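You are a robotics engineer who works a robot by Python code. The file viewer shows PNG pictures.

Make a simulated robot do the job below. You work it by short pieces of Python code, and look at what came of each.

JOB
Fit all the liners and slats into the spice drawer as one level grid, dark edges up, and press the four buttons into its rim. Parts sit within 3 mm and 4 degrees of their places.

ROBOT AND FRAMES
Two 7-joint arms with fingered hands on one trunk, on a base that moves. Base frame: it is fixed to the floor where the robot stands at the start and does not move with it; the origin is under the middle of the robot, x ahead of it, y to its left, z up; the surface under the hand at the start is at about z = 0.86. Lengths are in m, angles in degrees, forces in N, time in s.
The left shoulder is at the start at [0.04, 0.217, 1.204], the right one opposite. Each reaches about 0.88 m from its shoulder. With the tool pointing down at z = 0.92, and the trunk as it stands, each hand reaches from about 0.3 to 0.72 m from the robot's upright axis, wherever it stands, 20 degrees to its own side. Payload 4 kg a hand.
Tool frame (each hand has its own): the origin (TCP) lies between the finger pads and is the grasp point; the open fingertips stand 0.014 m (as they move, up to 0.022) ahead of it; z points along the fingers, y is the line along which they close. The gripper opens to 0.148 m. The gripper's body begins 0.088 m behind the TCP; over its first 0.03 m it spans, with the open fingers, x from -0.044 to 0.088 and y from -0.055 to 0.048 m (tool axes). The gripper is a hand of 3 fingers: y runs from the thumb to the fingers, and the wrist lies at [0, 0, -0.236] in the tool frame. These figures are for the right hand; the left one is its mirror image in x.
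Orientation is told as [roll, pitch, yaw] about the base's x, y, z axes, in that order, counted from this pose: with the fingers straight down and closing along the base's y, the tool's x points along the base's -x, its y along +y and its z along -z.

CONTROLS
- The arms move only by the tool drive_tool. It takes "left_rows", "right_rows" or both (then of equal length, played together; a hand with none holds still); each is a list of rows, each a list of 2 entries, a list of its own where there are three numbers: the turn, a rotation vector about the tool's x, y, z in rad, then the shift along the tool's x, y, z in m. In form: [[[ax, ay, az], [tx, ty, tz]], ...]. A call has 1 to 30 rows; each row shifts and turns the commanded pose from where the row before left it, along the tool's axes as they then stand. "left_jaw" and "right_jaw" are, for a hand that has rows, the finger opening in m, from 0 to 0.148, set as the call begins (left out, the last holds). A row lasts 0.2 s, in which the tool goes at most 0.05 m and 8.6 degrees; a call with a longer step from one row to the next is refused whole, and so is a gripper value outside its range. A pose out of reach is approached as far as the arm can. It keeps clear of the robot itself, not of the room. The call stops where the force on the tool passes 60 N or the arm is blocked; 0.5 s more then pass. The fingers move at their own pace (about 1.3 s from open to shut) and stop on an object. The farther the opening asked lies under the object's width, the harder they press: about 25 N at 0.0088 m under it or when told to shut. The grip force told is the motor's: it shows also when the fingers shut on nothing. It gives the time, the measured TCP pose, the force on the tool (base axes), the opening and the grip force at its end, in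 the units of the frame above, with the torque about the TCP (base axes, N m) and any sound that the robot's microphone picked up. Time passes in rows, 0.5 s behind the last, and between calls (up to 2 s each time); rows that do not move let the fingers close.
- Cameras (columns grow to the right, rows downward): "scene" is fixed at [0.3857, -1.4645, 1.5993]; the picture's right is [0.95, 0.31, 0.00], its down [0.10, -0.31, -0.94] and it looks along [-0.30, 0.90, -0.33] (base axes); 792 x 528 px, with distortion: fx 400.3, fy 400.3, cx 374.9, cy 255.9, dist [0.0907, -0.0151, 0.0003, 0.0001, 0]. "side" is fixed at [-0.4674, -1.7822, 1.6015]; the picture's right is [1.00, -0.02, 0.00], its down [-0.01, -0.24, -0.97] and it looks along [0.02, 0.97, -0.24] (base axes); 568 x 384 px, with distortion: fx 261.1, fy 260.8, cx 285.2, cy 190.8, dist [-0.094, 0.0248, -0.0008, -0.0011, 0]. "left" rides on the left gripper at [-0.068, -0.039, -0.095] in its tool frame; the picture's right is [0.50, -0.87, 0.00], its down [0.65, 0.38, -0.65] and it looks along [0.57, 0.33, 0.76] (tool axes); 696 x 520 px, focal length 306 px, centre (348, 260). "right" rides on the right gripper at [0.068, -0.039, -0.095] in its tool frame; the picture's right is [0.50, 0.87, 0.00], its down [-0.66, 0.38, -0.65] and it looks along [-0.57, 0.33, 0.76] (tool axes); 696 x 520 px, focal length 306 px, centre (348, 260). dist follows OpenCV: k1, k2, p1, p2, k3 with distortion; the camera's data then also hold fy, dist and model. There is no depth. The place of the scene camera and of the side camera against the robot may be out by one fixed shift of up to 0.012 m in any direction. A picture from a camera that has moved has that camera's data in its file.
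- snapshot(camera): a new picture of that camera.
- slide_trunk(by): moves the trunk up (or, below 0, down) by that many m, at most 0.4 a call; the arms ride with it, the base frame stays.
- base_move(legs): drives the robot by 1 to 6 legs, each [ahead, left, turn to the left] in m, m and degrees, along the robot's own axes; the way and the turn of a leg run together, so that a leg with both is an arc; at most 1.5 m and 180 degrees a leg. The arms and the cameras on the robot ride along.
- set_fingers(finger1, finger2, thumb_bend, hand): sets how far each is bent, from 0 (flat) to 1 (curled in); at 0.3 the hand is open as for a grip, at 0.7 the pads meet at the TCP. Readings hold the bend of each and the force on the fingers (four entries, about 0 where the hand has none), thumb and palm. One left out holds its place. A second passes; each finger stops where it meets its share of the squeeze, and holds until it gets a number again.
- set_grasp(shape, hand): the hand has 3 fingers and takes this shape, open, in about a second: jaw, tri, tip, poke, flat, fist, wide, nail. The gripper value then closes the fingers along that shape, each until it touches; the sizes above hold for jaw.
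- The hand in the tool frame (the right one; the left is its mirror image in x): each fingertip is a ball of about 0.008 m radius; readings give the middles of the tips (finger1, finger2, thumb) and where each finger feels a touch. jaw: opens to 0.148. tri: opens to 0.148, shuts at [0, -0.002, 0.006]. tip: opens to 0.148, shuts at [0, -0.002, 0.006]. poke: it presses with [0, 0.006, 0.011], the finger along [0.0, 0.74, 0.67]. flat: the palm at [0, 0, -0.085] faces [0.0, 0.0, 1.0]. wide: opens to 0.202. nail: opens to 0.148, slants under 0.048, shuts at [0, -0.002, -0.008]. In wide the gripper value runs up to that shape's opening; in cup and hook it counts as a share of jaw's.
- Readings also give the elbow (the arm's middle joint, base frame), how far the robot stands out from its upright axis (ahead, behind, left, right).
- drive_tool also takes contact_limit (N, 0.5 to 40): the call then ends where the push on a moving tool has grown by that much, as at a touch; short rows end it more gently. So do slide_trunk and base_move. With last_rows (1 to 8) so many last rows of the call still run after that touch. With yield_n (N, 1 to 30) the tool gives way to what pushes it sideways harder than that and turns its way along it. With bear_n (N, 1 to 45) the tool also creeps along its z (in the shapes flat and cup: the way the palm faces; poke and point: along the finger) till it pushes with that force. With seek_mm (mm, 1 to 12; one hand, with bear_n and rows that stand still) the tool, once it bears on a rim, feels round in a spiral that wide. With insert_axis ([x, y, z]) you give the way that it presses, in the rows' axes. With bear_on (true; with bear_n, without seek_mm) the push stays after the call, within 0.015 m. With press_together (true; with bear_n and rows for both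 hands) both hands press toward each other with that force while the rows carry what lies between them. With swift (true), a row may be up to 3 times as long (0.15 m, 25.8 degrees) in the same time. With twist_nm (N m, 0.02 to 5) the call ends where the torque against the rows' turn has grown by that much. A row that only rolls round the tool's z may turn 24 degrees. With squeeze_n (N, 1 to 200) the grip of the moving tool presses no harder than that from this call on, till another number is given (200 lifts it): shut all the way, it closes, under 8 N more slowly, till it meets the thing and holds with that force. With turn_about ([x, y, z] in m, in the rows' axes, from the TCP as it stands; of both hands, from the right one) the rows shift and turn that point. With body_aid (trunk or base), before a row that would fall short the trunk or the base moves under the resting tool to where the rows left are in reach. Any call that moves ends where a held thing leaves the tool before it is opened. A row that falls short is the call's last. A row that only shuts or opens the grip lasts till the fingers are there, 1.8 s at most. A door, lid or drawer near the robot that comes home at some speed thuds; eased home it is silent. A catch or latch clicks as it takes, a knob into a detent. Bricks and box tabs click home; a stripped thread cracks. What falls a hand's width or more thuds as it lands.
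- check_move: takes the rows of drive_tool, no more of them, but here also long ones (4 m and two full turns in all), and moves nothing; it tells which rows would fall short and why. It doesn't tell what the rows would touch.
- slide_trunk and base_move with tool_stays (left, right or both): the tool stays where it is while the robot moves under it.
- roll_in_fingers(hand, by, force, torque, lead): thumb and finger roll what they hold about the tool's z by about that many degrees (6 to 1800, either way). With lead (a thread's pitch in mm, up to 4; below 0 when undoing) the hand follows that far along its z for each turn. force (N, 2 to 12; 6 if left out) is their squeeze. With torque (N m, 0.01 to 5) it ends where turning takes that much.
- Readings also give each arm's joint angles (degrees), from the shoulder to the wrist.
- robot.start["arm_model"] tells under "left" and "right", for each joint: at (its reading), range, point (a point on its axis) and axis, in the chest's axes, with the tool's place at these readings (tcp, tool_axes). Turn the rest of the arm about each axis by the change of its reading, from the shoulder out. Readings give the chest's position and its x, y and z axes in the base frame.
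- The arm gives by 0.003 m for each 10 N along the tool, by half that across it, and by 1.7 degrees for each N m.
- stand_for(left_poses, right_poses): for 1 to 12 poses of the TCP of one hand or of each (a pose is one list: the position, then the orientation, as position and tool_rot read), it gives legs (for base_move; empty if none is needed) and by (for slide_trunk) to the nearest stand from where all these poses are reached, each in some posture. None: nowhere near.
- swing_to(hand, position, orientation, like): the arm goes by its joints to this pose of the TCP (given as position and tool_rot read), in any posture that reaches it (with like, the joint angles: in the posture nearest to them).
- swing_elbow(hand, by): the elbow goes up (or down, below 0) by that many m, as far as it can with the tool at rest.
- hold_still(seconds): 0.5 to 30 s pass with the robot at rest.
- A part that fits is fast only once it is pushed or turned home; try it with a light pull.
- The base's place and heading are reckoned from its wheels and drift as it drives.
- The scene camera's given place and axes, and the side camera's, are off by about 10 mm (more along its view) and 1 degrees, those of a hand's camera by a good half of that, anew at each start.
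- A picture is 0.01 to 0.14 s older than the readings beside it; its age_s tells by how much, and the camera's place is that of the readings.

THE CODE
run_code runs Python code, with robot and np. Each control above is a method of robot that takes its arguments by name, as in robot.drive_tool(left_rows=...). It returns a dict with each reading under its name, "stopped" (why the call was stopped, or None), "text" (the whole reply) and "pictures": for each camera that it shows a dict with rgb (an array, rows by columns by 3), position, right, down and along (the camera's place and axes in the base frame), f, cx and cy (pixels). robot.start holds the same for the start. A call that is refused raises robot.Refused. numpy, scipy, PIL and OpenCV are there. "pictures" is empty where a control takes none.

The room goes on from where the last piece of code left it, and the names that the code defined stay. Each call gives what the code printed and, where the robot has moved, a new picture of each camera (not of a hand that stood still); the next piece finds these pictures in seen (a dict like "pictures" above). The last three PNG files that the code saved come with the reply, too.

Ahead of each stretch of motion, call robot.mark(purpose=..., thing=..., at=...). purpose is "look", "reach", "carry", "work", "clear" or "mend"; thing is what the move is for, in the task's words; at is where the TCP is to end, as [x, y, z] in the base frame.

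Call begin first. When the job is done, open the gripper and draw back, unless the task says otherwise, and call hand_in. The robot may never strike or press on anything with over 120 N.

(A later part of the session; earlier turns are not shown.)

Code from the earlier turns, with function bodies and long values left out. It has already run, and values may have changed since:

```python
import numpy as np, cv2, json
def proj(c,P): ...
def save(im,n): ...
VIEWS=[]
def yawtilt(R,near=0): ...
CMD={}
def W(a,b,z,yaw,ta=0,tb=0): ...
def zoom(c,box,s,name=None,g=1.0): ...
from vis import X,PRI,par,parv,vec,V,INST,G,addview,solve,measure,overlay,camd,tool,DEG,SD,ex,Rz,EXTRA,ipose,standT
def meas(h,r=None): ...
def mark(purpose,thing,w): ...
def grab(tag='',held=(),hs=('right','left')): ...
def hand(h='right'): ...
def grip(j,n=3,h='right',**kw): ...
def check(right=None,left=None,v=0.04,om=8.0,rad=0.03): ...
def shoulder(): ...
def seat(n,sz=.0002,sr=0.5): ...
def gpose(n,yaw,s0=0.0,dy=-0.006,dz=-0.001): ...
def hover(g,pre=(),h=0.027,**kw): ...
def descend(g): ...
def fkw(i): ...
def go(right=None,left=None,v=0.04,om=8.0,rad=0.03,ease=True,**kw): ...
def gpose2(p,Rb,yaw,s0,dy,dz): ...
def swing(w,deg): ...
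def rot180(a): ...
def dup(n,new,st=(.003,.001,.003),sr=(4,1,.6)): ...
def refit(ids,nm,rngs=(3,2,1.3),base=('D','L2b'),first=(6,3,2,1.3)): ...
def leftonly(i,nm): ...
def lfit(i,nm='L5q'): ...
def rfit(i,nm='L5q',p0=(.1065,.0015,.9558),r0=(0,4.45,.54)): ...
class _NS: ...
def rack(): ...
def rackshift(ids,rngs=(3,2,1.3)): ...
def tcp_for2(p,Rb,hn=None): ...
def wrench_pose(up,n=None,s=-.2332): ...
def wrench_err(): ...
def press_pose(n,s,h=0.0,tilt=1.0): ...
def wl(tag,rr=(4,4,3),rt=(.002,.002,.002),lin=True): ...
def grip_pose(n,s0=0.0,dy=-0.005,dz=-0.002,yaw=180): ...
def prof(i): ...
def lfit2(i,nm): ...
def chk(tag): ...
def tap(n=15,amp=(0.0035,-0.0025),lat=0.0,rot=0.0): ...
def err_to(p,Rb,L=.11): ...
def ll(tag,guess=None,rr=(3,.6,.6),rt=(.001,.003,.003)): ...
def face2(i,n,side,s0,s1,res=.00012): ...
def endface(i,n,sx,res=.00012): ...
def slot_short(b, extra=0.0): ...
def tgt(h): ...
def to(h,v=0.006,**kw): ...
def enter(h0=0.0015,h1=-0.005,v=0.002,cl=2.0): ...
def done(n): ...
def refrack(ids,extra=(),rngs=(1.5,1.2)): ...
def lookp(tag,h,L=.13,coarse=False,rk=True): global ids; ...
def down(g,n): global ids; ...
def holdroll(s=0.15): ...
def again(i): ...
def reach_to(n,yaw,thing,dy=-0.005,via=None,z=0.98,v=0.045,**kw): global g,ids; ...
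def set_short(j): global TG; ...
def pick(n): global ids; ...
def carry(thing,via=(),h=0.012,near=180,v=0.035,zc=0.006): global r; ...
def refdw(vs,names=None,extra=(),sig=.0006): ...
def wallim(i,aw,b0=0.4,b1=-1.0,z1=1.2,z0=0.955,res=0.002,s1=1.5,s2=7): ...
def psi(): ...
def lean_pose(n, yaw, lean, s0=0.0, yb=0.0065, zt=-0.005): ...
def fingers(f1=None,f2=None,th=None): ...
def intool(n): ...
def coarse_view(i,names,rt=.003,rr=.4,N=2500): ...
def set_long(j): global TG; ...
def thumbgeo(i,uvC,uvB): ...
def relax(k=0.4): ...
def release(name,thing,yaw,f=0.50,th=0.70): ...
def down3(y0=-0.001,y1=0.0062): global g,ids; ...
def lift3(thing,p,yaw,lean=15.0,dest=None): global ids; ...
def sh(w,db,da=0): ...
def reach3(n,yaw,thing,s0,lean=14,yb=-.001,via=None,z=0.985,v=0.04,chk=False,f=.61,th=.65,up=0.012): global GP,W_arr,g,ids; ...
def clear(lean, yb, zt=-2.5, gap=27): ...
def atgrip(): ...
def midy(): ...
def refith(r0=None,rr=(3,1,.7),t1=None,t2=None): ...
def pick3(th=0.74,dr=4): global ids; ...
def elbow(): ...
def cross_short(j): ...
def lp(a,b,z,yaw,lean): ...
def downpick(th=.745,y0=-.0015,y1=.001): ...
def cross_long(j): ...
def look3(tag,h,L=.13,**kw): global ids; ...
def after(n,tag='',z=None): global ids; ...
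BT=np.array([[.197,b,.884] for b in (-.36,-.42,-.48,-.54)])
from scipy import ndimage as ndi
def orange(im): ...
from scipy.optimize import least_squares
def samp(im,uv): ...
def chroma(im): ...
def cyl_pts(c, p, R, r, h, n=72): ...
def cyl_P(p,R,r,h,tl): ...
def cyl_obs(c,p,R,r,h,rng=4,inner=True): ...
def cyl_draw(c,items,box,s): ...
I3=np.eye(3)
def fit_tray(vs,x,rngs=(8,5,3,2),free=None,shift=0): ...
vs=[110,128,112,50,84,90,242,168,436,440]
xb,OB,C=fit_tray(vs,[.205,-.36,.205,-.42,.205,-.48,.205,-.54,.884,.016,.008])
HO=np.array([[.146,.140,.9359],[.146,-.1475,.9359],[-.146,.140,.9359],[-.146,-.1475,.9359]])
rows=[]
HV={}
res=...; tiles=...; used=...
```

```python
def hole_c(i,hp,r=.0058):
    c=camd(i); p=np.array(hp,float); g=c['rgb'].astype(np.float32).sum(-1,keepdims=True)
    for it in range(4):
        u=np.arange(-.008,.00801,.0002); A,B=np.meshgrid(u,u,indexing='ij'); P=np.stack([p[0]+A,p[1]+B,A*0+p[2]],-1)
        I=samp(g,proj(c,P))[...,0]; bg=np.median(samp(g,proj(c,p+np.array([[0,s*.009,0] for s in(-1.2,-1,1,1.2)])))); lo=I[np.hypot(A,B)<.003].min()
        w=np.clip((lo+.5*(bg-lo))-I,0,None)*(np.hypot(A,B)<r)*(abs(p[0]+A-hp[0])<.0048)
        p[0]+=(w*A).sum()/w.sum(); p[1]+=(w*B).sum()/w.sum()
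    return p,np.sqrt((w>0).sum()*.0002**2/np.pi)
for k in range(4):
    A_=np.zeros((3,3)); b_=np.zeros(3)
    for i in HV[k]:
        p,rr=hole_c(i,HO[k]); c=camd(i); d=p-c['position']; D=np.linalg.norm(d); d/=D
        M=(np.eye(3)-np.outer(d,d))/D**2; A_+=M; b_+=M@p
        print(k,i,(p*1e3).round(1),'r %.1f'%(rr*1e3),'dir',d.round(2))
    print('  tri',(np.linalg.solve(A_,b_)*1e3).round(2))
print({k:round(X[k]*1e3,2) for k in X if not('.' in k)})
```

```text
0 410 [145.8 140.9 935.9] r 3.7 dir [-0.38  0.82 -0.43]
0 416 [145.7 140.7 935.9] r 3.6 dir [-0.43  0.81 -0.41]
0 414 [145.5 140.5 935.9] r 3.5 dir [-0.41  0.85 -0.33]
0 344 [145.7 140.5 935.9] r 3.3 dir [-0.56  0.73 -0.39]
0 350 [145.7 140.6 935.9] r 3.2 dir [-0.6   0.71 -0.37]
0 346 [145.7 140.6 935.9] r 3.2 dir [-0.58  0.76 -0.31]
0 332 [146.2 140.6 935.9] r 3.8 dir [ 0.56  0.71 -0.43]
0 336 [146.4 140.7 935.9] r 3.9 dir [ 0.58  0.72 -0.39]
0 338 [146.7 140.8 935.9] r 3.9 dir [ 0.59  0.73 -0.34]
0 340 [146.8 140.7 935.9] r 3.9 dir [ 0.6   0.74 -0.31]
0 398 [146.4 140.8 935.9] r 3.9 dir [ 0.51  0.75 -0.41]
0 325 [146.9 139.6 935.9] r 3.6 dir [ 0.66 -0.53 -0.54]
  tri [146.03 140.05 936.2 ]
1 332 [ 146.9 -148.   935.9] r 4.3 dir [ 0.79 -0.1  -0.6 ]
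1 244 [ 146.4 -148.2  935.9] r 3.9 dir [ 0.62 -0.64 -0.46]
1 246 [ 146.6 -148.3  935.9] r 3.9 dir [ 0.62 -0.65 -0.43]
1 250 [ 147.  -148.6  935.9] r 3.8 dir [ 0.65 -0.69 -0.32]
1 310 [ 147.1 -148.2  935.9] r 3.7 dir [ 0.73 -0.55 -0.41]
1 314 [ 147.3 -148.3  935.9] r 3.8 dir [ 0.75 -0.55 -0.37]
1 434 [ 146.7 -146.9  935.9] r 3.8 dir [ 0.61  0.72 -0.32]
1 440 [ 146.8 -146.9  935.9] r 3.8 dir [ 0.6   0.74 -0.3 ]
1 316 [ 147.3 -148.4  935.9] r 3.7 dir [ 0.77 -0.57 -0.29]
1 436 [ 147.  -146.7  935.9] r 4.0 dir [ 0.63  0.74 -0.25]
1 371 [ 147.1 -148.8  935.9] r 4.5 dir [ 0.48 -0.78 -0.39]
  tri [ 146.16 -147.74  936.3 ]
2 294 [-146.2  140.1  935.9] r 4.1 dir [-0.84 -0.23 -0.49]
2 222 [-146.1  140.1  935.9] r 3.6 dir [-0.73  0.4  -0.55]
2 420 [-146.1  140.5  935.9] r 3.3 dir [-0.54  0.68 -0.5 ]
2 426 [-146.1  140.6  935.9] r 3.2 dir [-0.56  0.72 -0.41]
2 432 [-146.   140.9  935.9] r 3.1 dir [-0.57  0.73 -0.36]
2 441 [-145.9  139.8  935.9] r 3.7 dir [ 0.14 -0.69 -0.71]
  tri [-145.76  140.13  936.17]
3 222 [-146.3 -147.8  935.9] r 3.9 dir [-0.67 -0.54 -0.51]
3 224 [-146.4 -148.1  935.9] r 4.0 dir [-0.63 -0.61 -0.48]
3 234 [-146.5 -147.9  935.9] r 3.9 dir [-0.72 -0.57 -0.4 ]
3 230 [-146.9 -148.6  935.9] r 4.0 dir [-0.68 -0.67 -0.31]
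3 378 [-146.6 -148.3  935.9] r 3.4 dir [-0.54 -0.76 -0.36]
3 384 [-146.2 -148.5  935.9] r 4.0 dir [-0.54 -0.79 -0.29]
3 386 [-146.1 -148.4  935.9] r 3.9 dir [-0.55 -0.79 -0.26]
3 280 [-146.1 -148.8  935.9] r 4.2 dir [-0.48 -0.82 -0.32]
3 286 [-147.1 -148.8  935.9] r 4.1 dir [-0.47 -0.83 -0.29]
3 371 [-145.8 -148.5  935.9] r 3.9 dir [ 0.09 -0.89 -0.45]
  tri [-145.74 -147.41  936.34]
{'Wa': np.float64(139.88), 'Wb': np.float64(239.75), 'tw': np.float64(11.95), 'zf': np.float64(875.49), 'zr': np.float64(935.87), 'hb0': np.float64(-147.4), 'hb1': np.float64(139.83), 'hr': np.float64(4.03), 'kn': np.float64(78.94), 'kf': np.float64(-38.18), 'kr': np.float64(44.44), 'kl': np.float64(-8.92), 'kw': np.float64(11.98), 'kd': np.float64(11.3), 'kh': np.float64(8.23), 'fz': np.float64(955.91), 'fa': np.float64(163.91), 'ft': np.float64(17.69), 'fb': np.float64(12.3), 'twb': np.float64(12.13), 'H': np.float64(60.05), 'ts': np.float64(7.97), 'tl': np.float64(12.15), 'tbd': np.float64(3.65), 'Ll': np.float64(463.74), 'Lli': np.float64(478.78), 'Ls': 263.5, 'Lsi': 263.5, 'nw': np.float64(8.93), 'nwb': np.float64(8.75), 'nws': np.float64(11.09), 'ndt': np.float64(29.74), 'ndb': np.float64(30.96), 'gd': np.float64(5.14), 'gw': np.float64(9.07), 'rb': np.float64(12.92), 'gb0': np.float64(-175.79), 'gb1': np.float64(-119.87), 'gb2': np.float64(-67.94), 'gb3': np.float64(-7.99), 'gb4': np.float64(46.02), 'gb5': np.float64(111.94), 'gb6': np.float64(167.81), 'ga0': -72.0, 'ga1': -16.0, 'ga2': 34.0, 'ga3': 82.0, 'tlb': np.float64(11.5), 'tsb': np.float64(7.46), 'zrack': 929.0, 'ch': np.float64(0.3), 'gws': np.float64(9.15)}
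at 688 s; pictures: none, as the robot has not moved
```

```python
HO=np.array([[.146,.140,.9359],[.146,-.1476,.9359],[-.146,.140,.9359],[-.146,-.1476,.9359]])
BT=np.array([np.r_[xb[2*k:2*k+2],xb[8]] for k in range(4)])
def block_fit(vs,x,rngs=(6,4,2.5,2)):
    x=np.array(x,float); C={i:camd(i) for i in vs}
    def E(x):
        a0,a1,b0,b1,z=x; t=np.linspace(.03,.97,40)[:,None]
        c=[np.array(q) for q in ((a0,b0,z),(a1,b0,z),(a1,b1,z),(a0,b1,z))]
        return np.concatenate([c[k]+(c[(k+1)%4]-c[k])*t for k in range(4)]),np.concatenate([np.tile((c[(k+1)%4]-c[k])/np.linalg.norm(c[(k+1)%4]-c[k]),(40,1)) for k in range(4)])
    for rng in rngs:
        P,T=E(x); OB={}; s=np.arange(-rng,rng+.01,.25); cen=P.mean(0)
        for i in vs:
            c=C[i]; uv=proj(c,P); tg=proj(c,P+1e-3*T)-uv; tg/=np.linalg.norm(tg,axis=1)[:,None]+1e-9; nn=np.c_[tg[:,1],-tg[:,0]]
            ou=proj(c,P+1e-3*np.cross(T,[0,0,1]))-uv; nn*=np.sign((ou*nn).sum(1))[:,None]; im=c['rgb'].astype(np.float32); O=[]
            for k in range(len(P)):
                if not(8<uv[k,0]<687 and 8<uv[k,1]<511): continue
                L=uv[k]+s[:,None]*nn[k]; a=samp(im,L-.75*nn[k]).sum(1); b=samp(im,L+.75*nn[k]).sum(1); q=samp(im,L-2.5*nn[k])
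                gr=a-b; sc=gr*((q.min(1)>115)&(q[:,2]>q[:,0])&(abs(q[:,1]-q[:,0])<12)); j=int(np.argmax(sc))
                if sc[j]<70 or j in(0,len(s)-1): continue
                w=np.clip(gr[max(0,j-3):j+4]-.6*gr[j],0,None); O.append((k,uv[k]+(w*s[max(0,j-3):j+4]).sum()/w.sum()*nn[k],nn[k]))
            if O: OB[i]=(np.array([o[0] for o in O]),np.array([o[1] for o in O]),np.array([o[2] for o in O]))
        f=lambda x: np.concatenate([((proj(C[i],E(x)[0][o[0]])-o[1])*o[2]).sum(1) for i,o in OB.items()])
        r=least_squares(f,x,loss='soft_l1',f_scale=.4,x_scale=1e-3); x=r.x; print(rng,(x*1e3).round(1),len(r.fun),'med %.2f'%np.median(abs(r.fun)))
    return x
xk=block_fit(vs,[.1756,.2356,-.57,-.33,.874])
print(shoulder(),psi(),elbow())
```

```text
6 [ 175.4  235.6 -570.3 -329.6  873.9] 832 med 0.23
4 [ 175.3  235.6 -570.2 -329.6  873.9] 820 med 0.22
2.5 [ 175.3  235.6 -570.2 -329.6  873.9] 809 med 0.21
2 [ 175.3  235.6 -570.2 -329.6  873.9] 805 med 0.21
[-0.3114 -0.2083  1.2028] 29.380033867683096 [ 0.0482 -0.2581  1.1618]
at 688 s; pictures: none, as the robot has not moved
```

```python
ZB=.8739
c0=CMD['right'].copy()
p1=[W(c0[0]+.004,c0[1]-.008,.990,2,c0[4]*.8,0),W(.185,-.300,.990,42),W(BT[0,0],BT[0,1],.945,45),W(BT[0,0],BT[0,1],.912,45)]
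r=check(right=p1)
for nm,h in (('h0',0),('h1',1),('h2',2)):
    print(nm); r=check(right=p1+[W(BT[0,0],BT[0,1],.888,45),W(BT[0,0],BT[0,1],.99,45),W(.12,-.15,.995,45),W(HO[h,0],HO[h,1],.99,45 if h<2 else 70),W(HO[h,0],HO[h,1],.948,45 if h<2 else 70)])
```

```text
every row is in reach
h0
every row is in reach
h1
every row is in reach
h2
every row is in reach
at 688 s; pictures: scene, side
```

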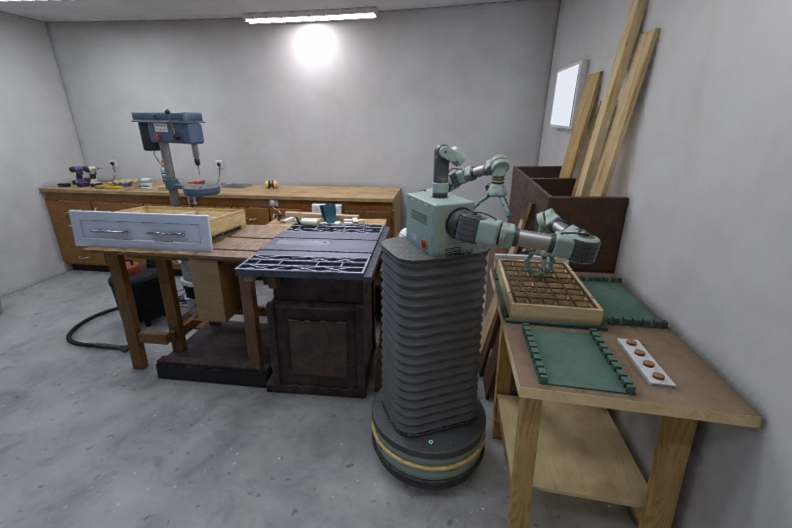

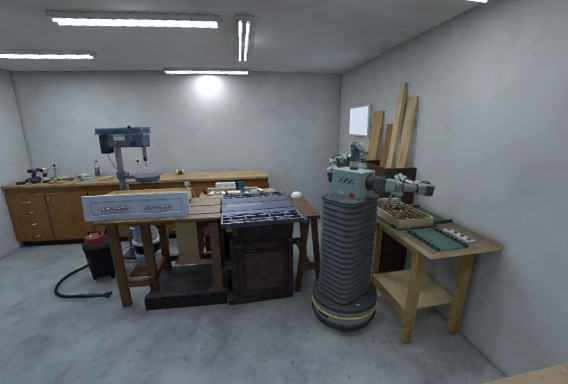

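```python
mark('reach','button',np.r_[BT[0,:2],ZB+.014])
r=go(right=p1,v=.04,om=6,rad=.03,right_jaw=.042,still=1); hand()
ids=grab('b0_hover')
i=ids[0]; c=camd(i); p,R=tool(i); print(p,yawtilt(R,45))
save(cyl_draw(c,[(BT[k],I3,xb[9],xb[10],[]) for k in range(4)],np.array((0,0,696,520)),2),'a.png')
```

```text
t=692.3 right cmd [ 0.2056 -0.3597  0.912 ] [45.  0.  0.] err [-1.2 -1.1 -0.8 -0.2  0.1  0.5] F [-0.4  0.6 -0.1] T [-0.   -0.02  0.02] w 0.0411 g 0.1 q [  86   79  -96   78 -118   96   45]
   ['stops so far: 1, the hardest at 65 N']
  tips [[25.6, 13.9, 5.7], [-24.7, 15.0, 5.7], [-0.4, -28.7, 5.9]] ff [0.1, 0.1, 0.0, 0.1, 0.0, 0.0] w 0.0411 g 0.1 []
[ 0.2035 -0.361   0.9113] (np.float64(44.799439276346526), array([0.1708, 0.394 ]))
at 692 s; pictures: scene, right, side, a.png
```

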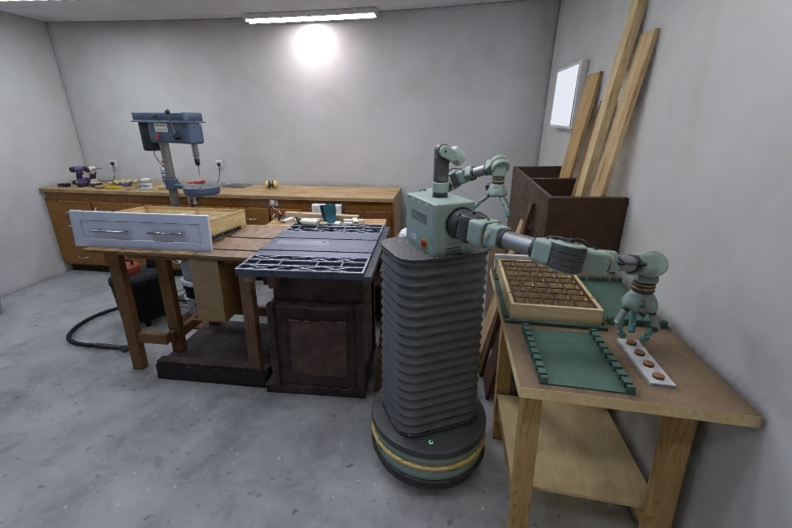

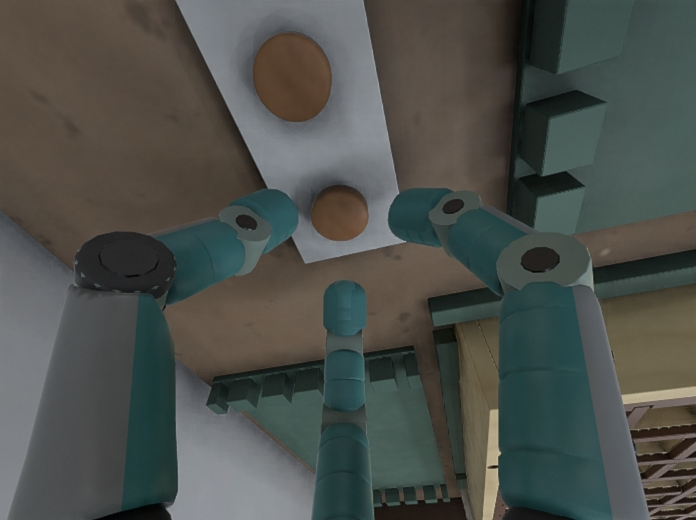

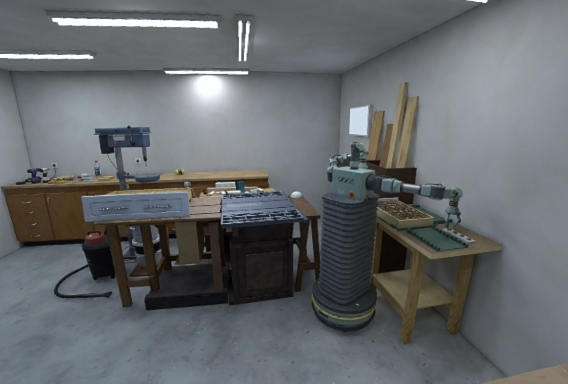

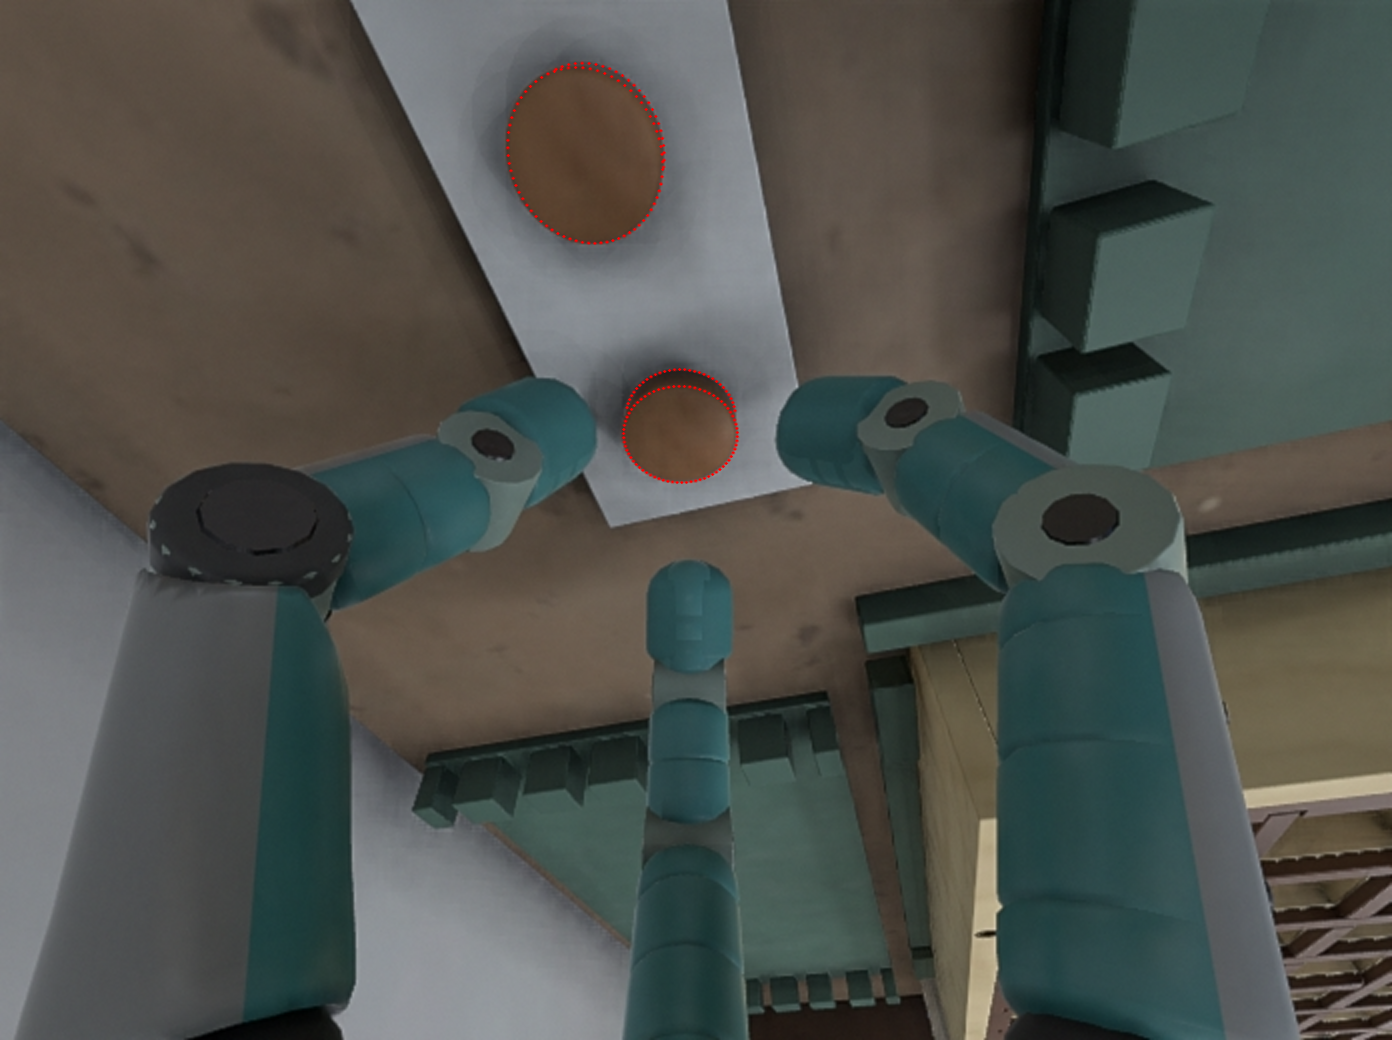

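```python
RB_=0.0137; HB=0.008
ON=[0,1,2,3]
def block_obs(c,x,rng=3):
    a0,a1,b0,b1,z=x; cs=[np.array(q) for q in ((a0,b0,z),(a1,b0,z),(a1,b1,z),(a0,b1,z))]; P=[];T=[]
    for k in range(4):
        d=cs[(k+1)%4]-cs[k]; L=np.linalg.norm(d); t=np.arange(.003,L-.002,.002)[:,None]; P.append(cs[k]+d/L*t); T.append(np.tile(d/L,(len(t),1)))
    P=np.concatenate(P); T=np.concatenate(T); s=np.arange(-rng,rng+.01,.25)
    uv=proj(c,P); tg=proj(c,P+1e-3*T)-uv; tg/=np.linalg.norm(tg,axis=1)[:,None]+1e-9; nn=np.c_[tg[:,1],-tg[:,0]]
    ou=proj(c,P+1e-3*np.cross(T,[0,0,1]))-uv; nn*=np.sign((ou*nn).sum(1))[:,None]; im=c['rgb'].astype(np.float32); O=[]
    for k in range(len(P)):
        if not(8<uv[k,0]<687 and 8<uv[k,1]<511): continue
        L=uv[k]+s[:,None]*nn[k]; a=samp(im,L-.75*nn[k]).sum(1); b=samp(im,L+.75*nn[k]).sum(1); q=samp(im,L-2.5*nn[k]); q2=samp(im,L+2.5*nn[k])
        gr=a-b; sc=gr*((q.min(1)>95)&(q[:,2]>q[:,0])&(abs(q[:,1]-q[:,0])<12)&(q2[:,1]<q2[:,0]+8)); j=int(np.argmax(sc))
        if sc[j]<60 or j in(0,len(s)-1): continue
        w=np.clip(gr[max(0,j-3):j+4]-.6*gr[j],0,None); O.append((P[k],uv[k]+(w*s[max(0,j-3):j+4]).sum()/w.sum()*nn[k],nn[k]))
    return [np.array([o[m] for o in O]) for m in range(3)]
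def tray_loc(i,k0,rngs=(7,4,2.5,2),freeR=False,show=True):
    c=camd(i); x=np.zeros(3+8+3); 
    def G_(x,k): return BT[k]+x[:3]+np.r_[x[3+2*k:5+2*k],x[11]],I3,RB_+x[12],HB+x[13]
    for rng in rngs:
        OB={k:cyl_obs(c,*G_(x,k),rng,inner=rng<=3) for k in ON}; BO=block_obs(c,xk+x[[0,0,1,1,2]],rng); P0=BO[0]-x[:3]
        def f(x):
            out=[((proj(c,P0+x[:3])-BO[1])*BO[2]).sum(1)]
            for k,O in OB.items():
                if len(O)>5: out.append(((proj(c,cyl_P(*G_(x,k),[o[0] for o in O]))-np.array([o[1] for o in O]))*np.array([o[2] for o in O])).sum(1))
            return np.concatenate(out+[x/np.r_[[.01]*3,[.0005]*8,[.001 if freeR else 1e-5]*3]*.3])
        s=least_squares(f,x,loss='soft_l1',f_scale=.4,x_scale=1e-3); x=s.x
    print('tray shift',(x[:3]*1e3).round(2),'own',(x[3+2*k0:5+2*k0]*1e3).round(2),'dz,dr,dh',(x[11:]*1e3).round(2),'n',len(s.fun),'med %.2f'%np.median(abs(s.fun)))
    p,R=tool(i); pb=G_(x,k0)[0]; print('TCP - button top (world)',((p-pb)*1e3).round(2),'tips over block %.2f'%((p[2]-.014-xk[4]-x[2])*1e3),'yaw,tilt',yawtilt(R,CMD['right'][3]))
    if show: save(cyl_draw(c,[G_(x,k)+(OB[k],) for k in ON],np.array((200,0,500,300)),4),'a.png')
    return x,p,R,pb
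x,p,R,pb=tray_loc(ids[0],0,freeR=True)
x,p,R,pb=tray_loc(ids[0],0)
```

```text
tray shift [ 0.43  0.24 -0.64] own [-0.03 -0.  ] dz,dr,dh [-0.16  0.19 -0.85] n 254 med 0.09
TCP - button top (world) [-2.5  -1.54 29.41] tips over block 24.04 yaw,tilt (np.float64(44.799439276346526), array([0.1708, 0.394 ]))
tray shift [ 0.42  0.19 -0.58] own [-0.03 -0.07] dz,dr,dh [ 0.    0.13 -0.  ] n 252 med 0.09
TCP - button top (world) [-2.49 -1.41 29.19] tips over block 23.97 yaw,tilt (np.float64(44.799439276346526), array([0.1708, 0.394 ]))
at 692 s; pictures: a.png
```

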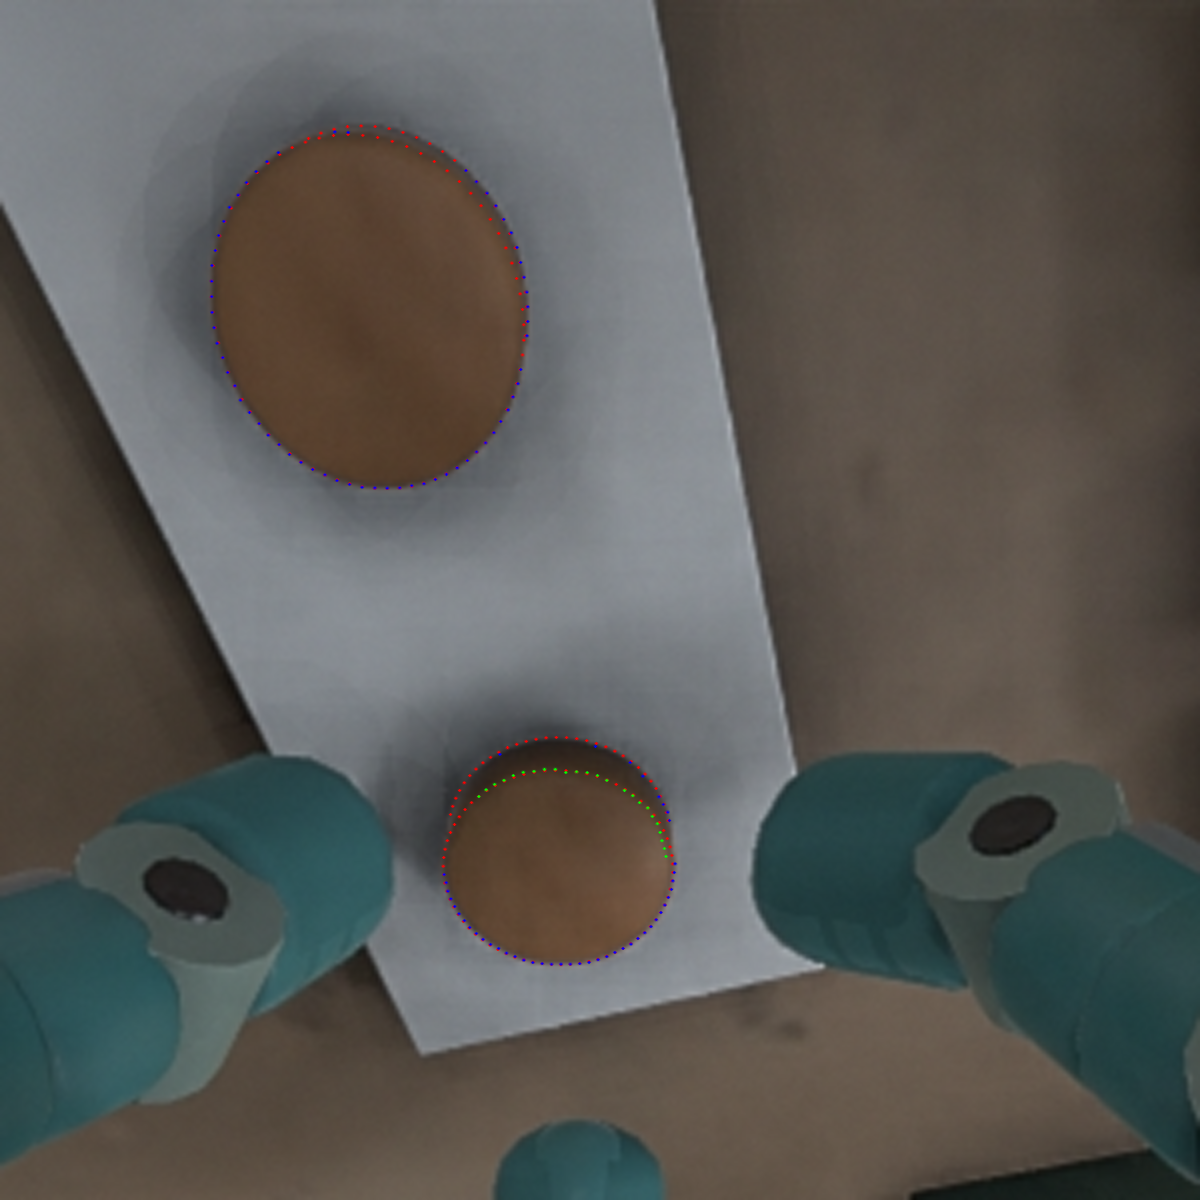

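```python
RB_=.0139; HB=.0076
def down_on(p,R,pb,zb,k=.25,dz=0.0):
    old=CMD['right'].copy(); y,t=yawtilt(R,old[3]); CMD['right']=np.r_[p,y,t]
    pm,_=meas('right')
    CMD['right'][:3]+=.5*(old[:3]-pm)      # half of the servo's lag will come back by itself
    CMD['right'][3:]+=.5*(old[3:]-CMD['right'][3:])
    w1=W(pb[0],pb[1],zb+.014+.008,old[3]); w2=W(pb[0],pb[1],zb+.014+dz,old[3])
    return go(right=[w1,w2],v=.005,om=1,rad=.003,contact_limit=2.5,still=1)
r=down_on(p,R,pb,xk[4]+x[2]); hand()
ids=grab('b0_down'); x,p,R,pb=tray_loc(ids[0],0)
```

```text
t=694.1 right cmd [ 0.206  -0.3596  0.8873] [45.  0.  0.] err [ 0.7  0.   0.2 -0.1 -0.3  0. ] F [-0.1  0.   0.8] T [0.02 0.04 0.01] w 0.0411 g 0.0 q [  83   78  -96   78 -116   91   47]
   ['stops so far: 1, the hardest at 65 N']
  tips [[25.6, 13.9, 5.7], [-24.7, 15.0, 5.7], [-0.4, -28.7, 5.9]] ff [0.1, 0.0, 0.0, 0.1, 0.1, 0.0] w 0.0411 g 0.0 []
tray shift [ 0.94 -0.07 -0.65] own [-0.06  0.01] dz,dr,dh [-0.   -0.01 -0.  ] n 218 med 0.09
TCP - button top (world) [-0.97 -0.11  5.06] tips over block -0.16 yaw,tilt (np.float64(44.72605473217086), array([-0.2586, -0.0735]))
at 694 s; pictures: scene, right, side, a.png
```

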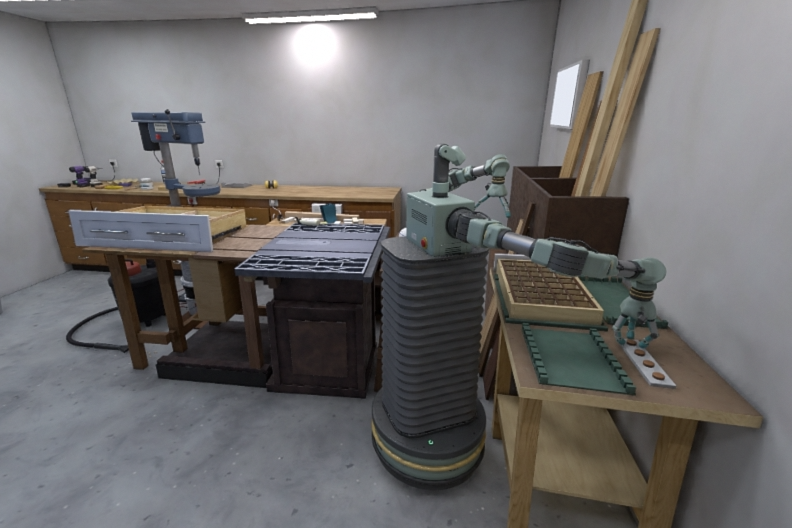

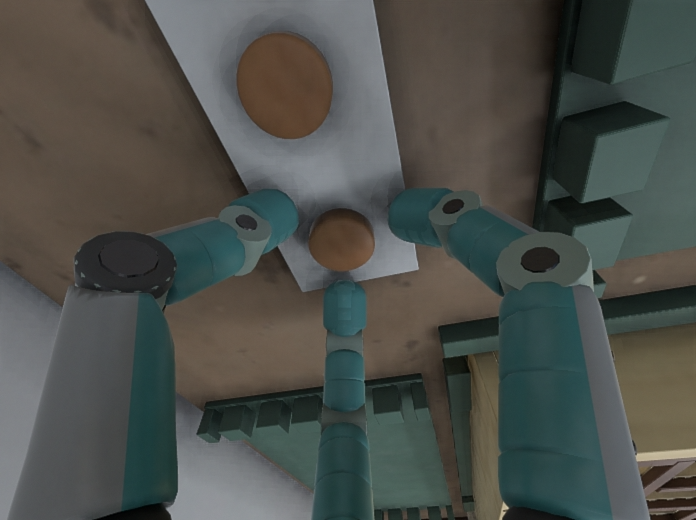

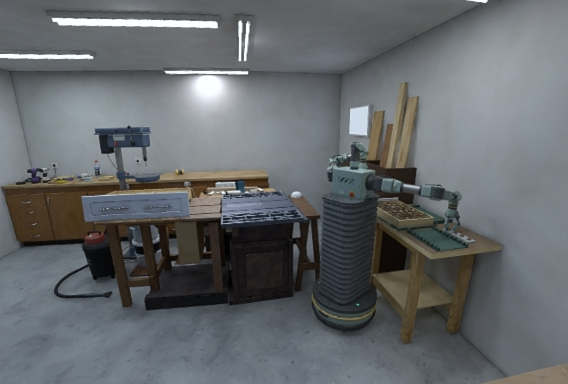

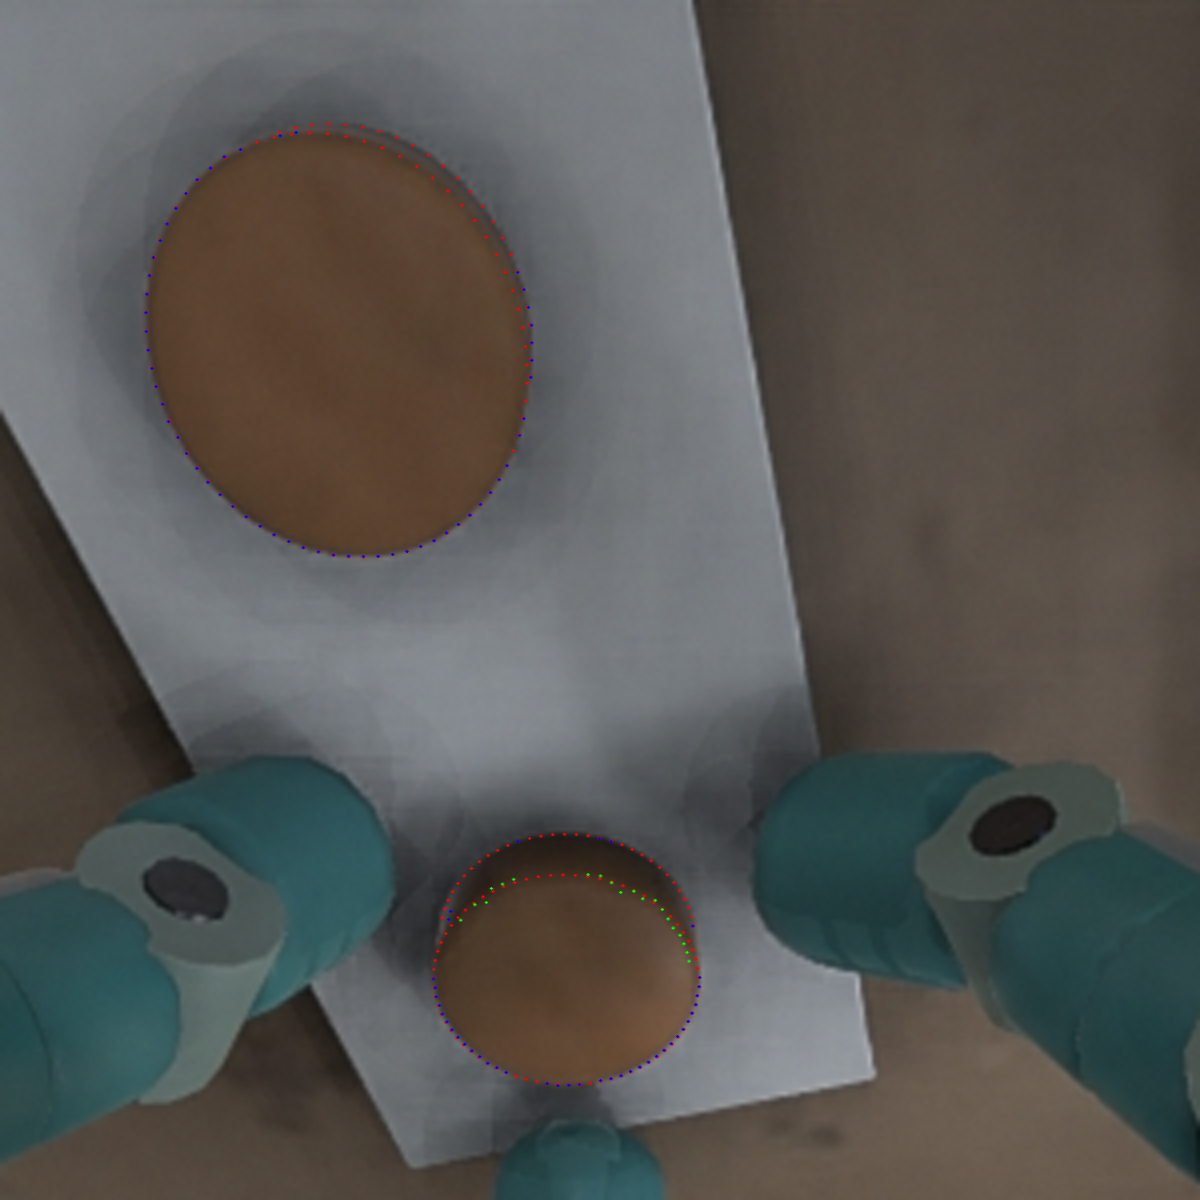

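```python
r=grip(0.0,n=1,squeeze_n=16)
print(r['right_shape'],r['right_bend'])
ids=grab('b0_grip'); x,p,R,pb=tray_loc(ids[0],0)
```

```text
t=695.4 None F [ 0.4 -0.2  0.4] T [-0.02 -0.02  0.  ]
  tips [[15.3, 9.0, 4.4], [-15.8, 10.3, 4.8], [-0.1, -18.6, 5.8]] ff [9.9, 11.0, 0.0, 0.0, 10.5, 0.0] w 0.0233 g 10.9 [('right_touch', [[0.0116, 0.006, 0.0055], [-0.0122, 0.0074, 0.0053], [-0.0012, -0.0143, 0.0063]])]
wide [0.65, 0.64, 0.63]
tray shift [ 0.98 -0.08 -0.65] own [-0.61  0.05] dz,dr,dh [-0. -0. -0.] n 183 med 0.08
TCP - button top (world) [-0.36 -0.36  4.97] tips over block -0.25 yaw,tilt (np.float64(44.72948143110031), array([-0.2619, -0.0899]))
at 695 s; pictures: scene, right, side, a.png
```

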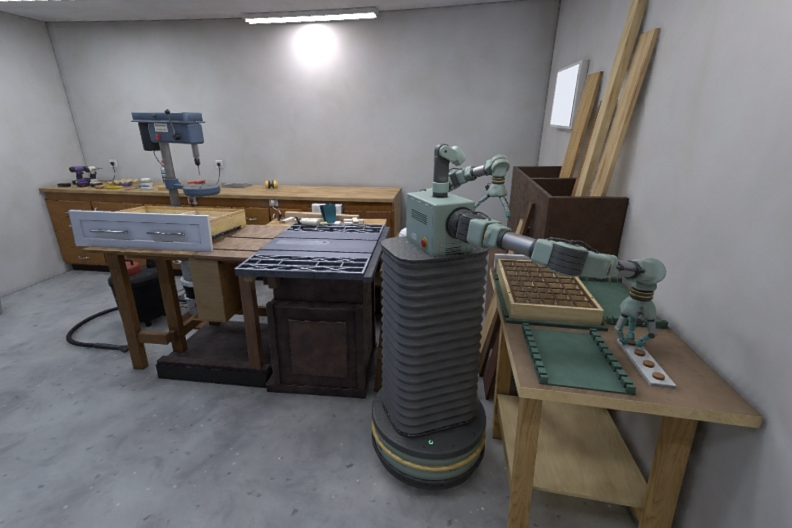

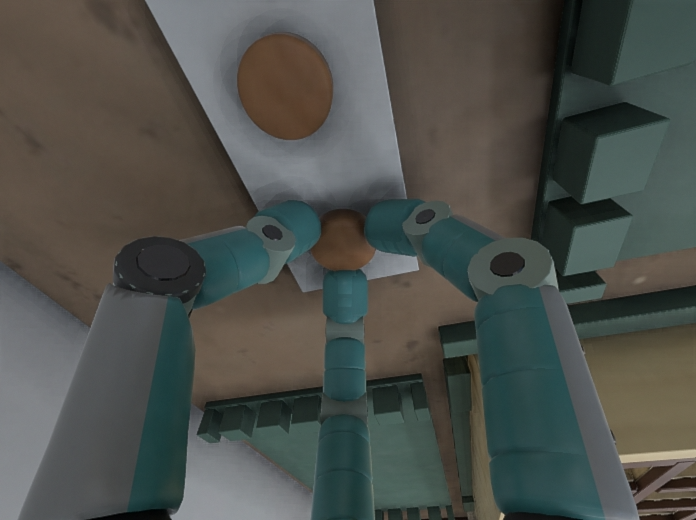

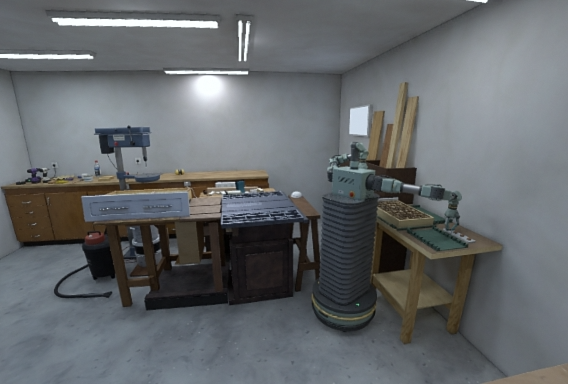

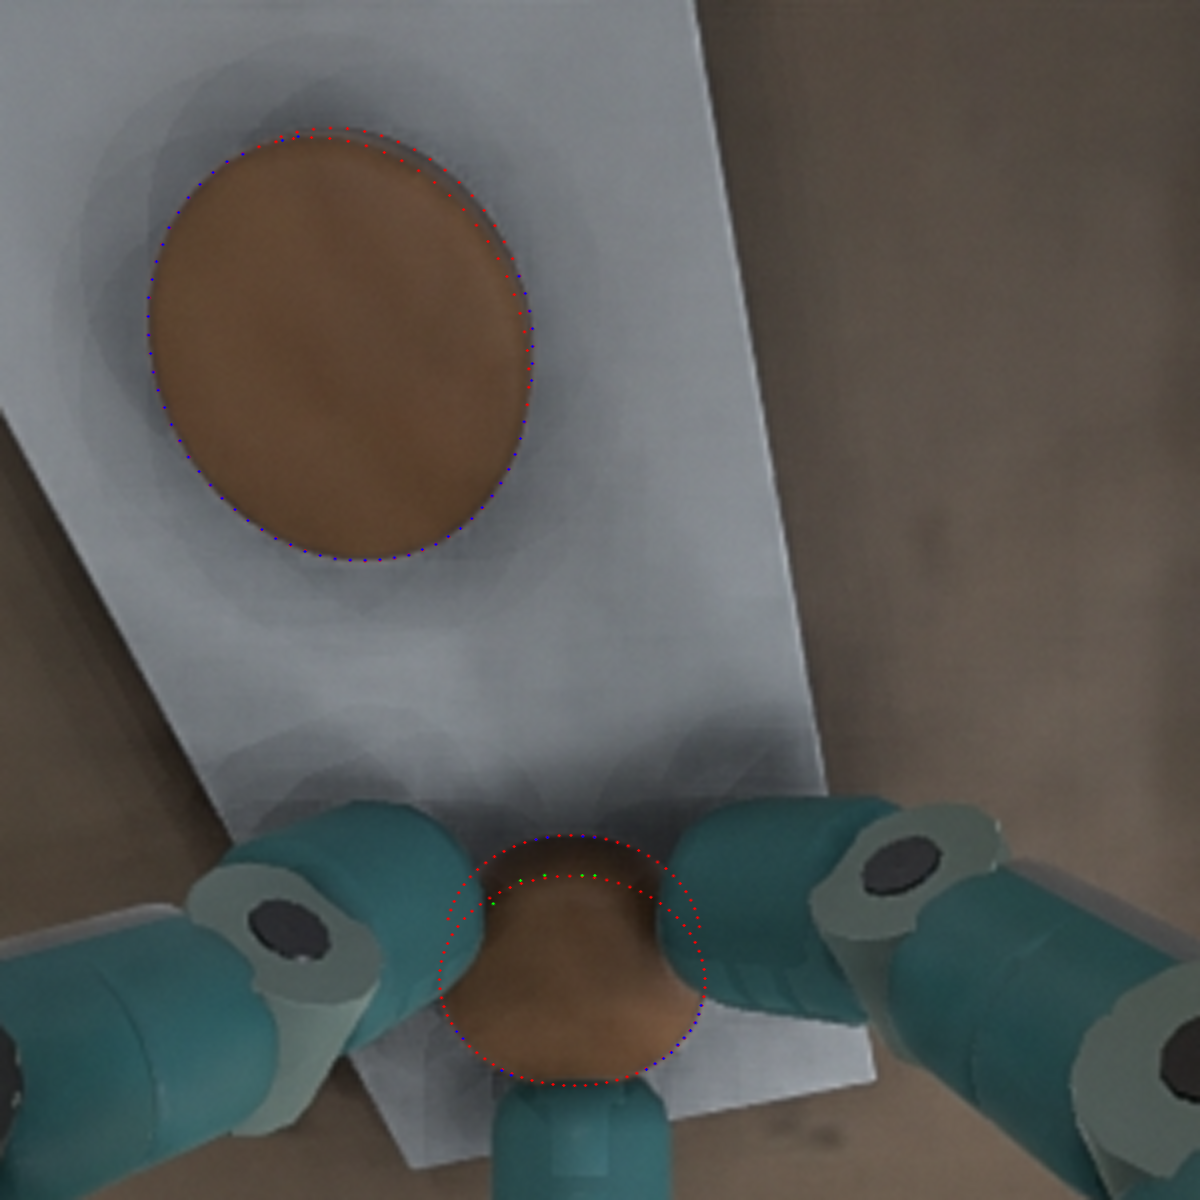

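```python
mark('carry','button',np.r_[HO[0,:2],.951])
w=CMD['right'].copy(); w[2]+=.035
r=go(right=[w],v=.006,om=1); hand()
ids=grab('b0_lift'); c=camd(ids[0]); zoom(c,(250,130,450,330),6,'a.png',g=.7)
sc=robot.snapshot(camera='scene')['pictures']['scene']; zoom(sc,(600,290,690,370),12,'b.png',g=.8);
```

```text
t=697.4 right cmd [ 0.206  -0.3596  0.9223] [45.  0.  0.] err [ 0.4  0.7  0.3 -0.1 -0.4 -0.1] F [ 1.1 -0.1 -0.8] T [-0.04  0.02 -0.02] w 0.0234 g 11.4 q [  87   79  -95   79 -120   98   44]
   ['stops so far: 1, the hardest at 65 N']
  tips [[15.3, 9.0, 4.4], [-15.8, 10.3, 4.8], [-0.1, -18.6, 5.8]] ff [10.0, 11.3, 0.0, 0.0, 11.1, 0.0] w 0.0234 g 11.4 [('right_touch', [[0.0114, 0.0057, 0.005], [-0.012, 0.0075, 0.0066], [-0.0011, -0.0142, 0.0058]])]
at 697 s; pictures: scene, right, side, a.png, b.png
```

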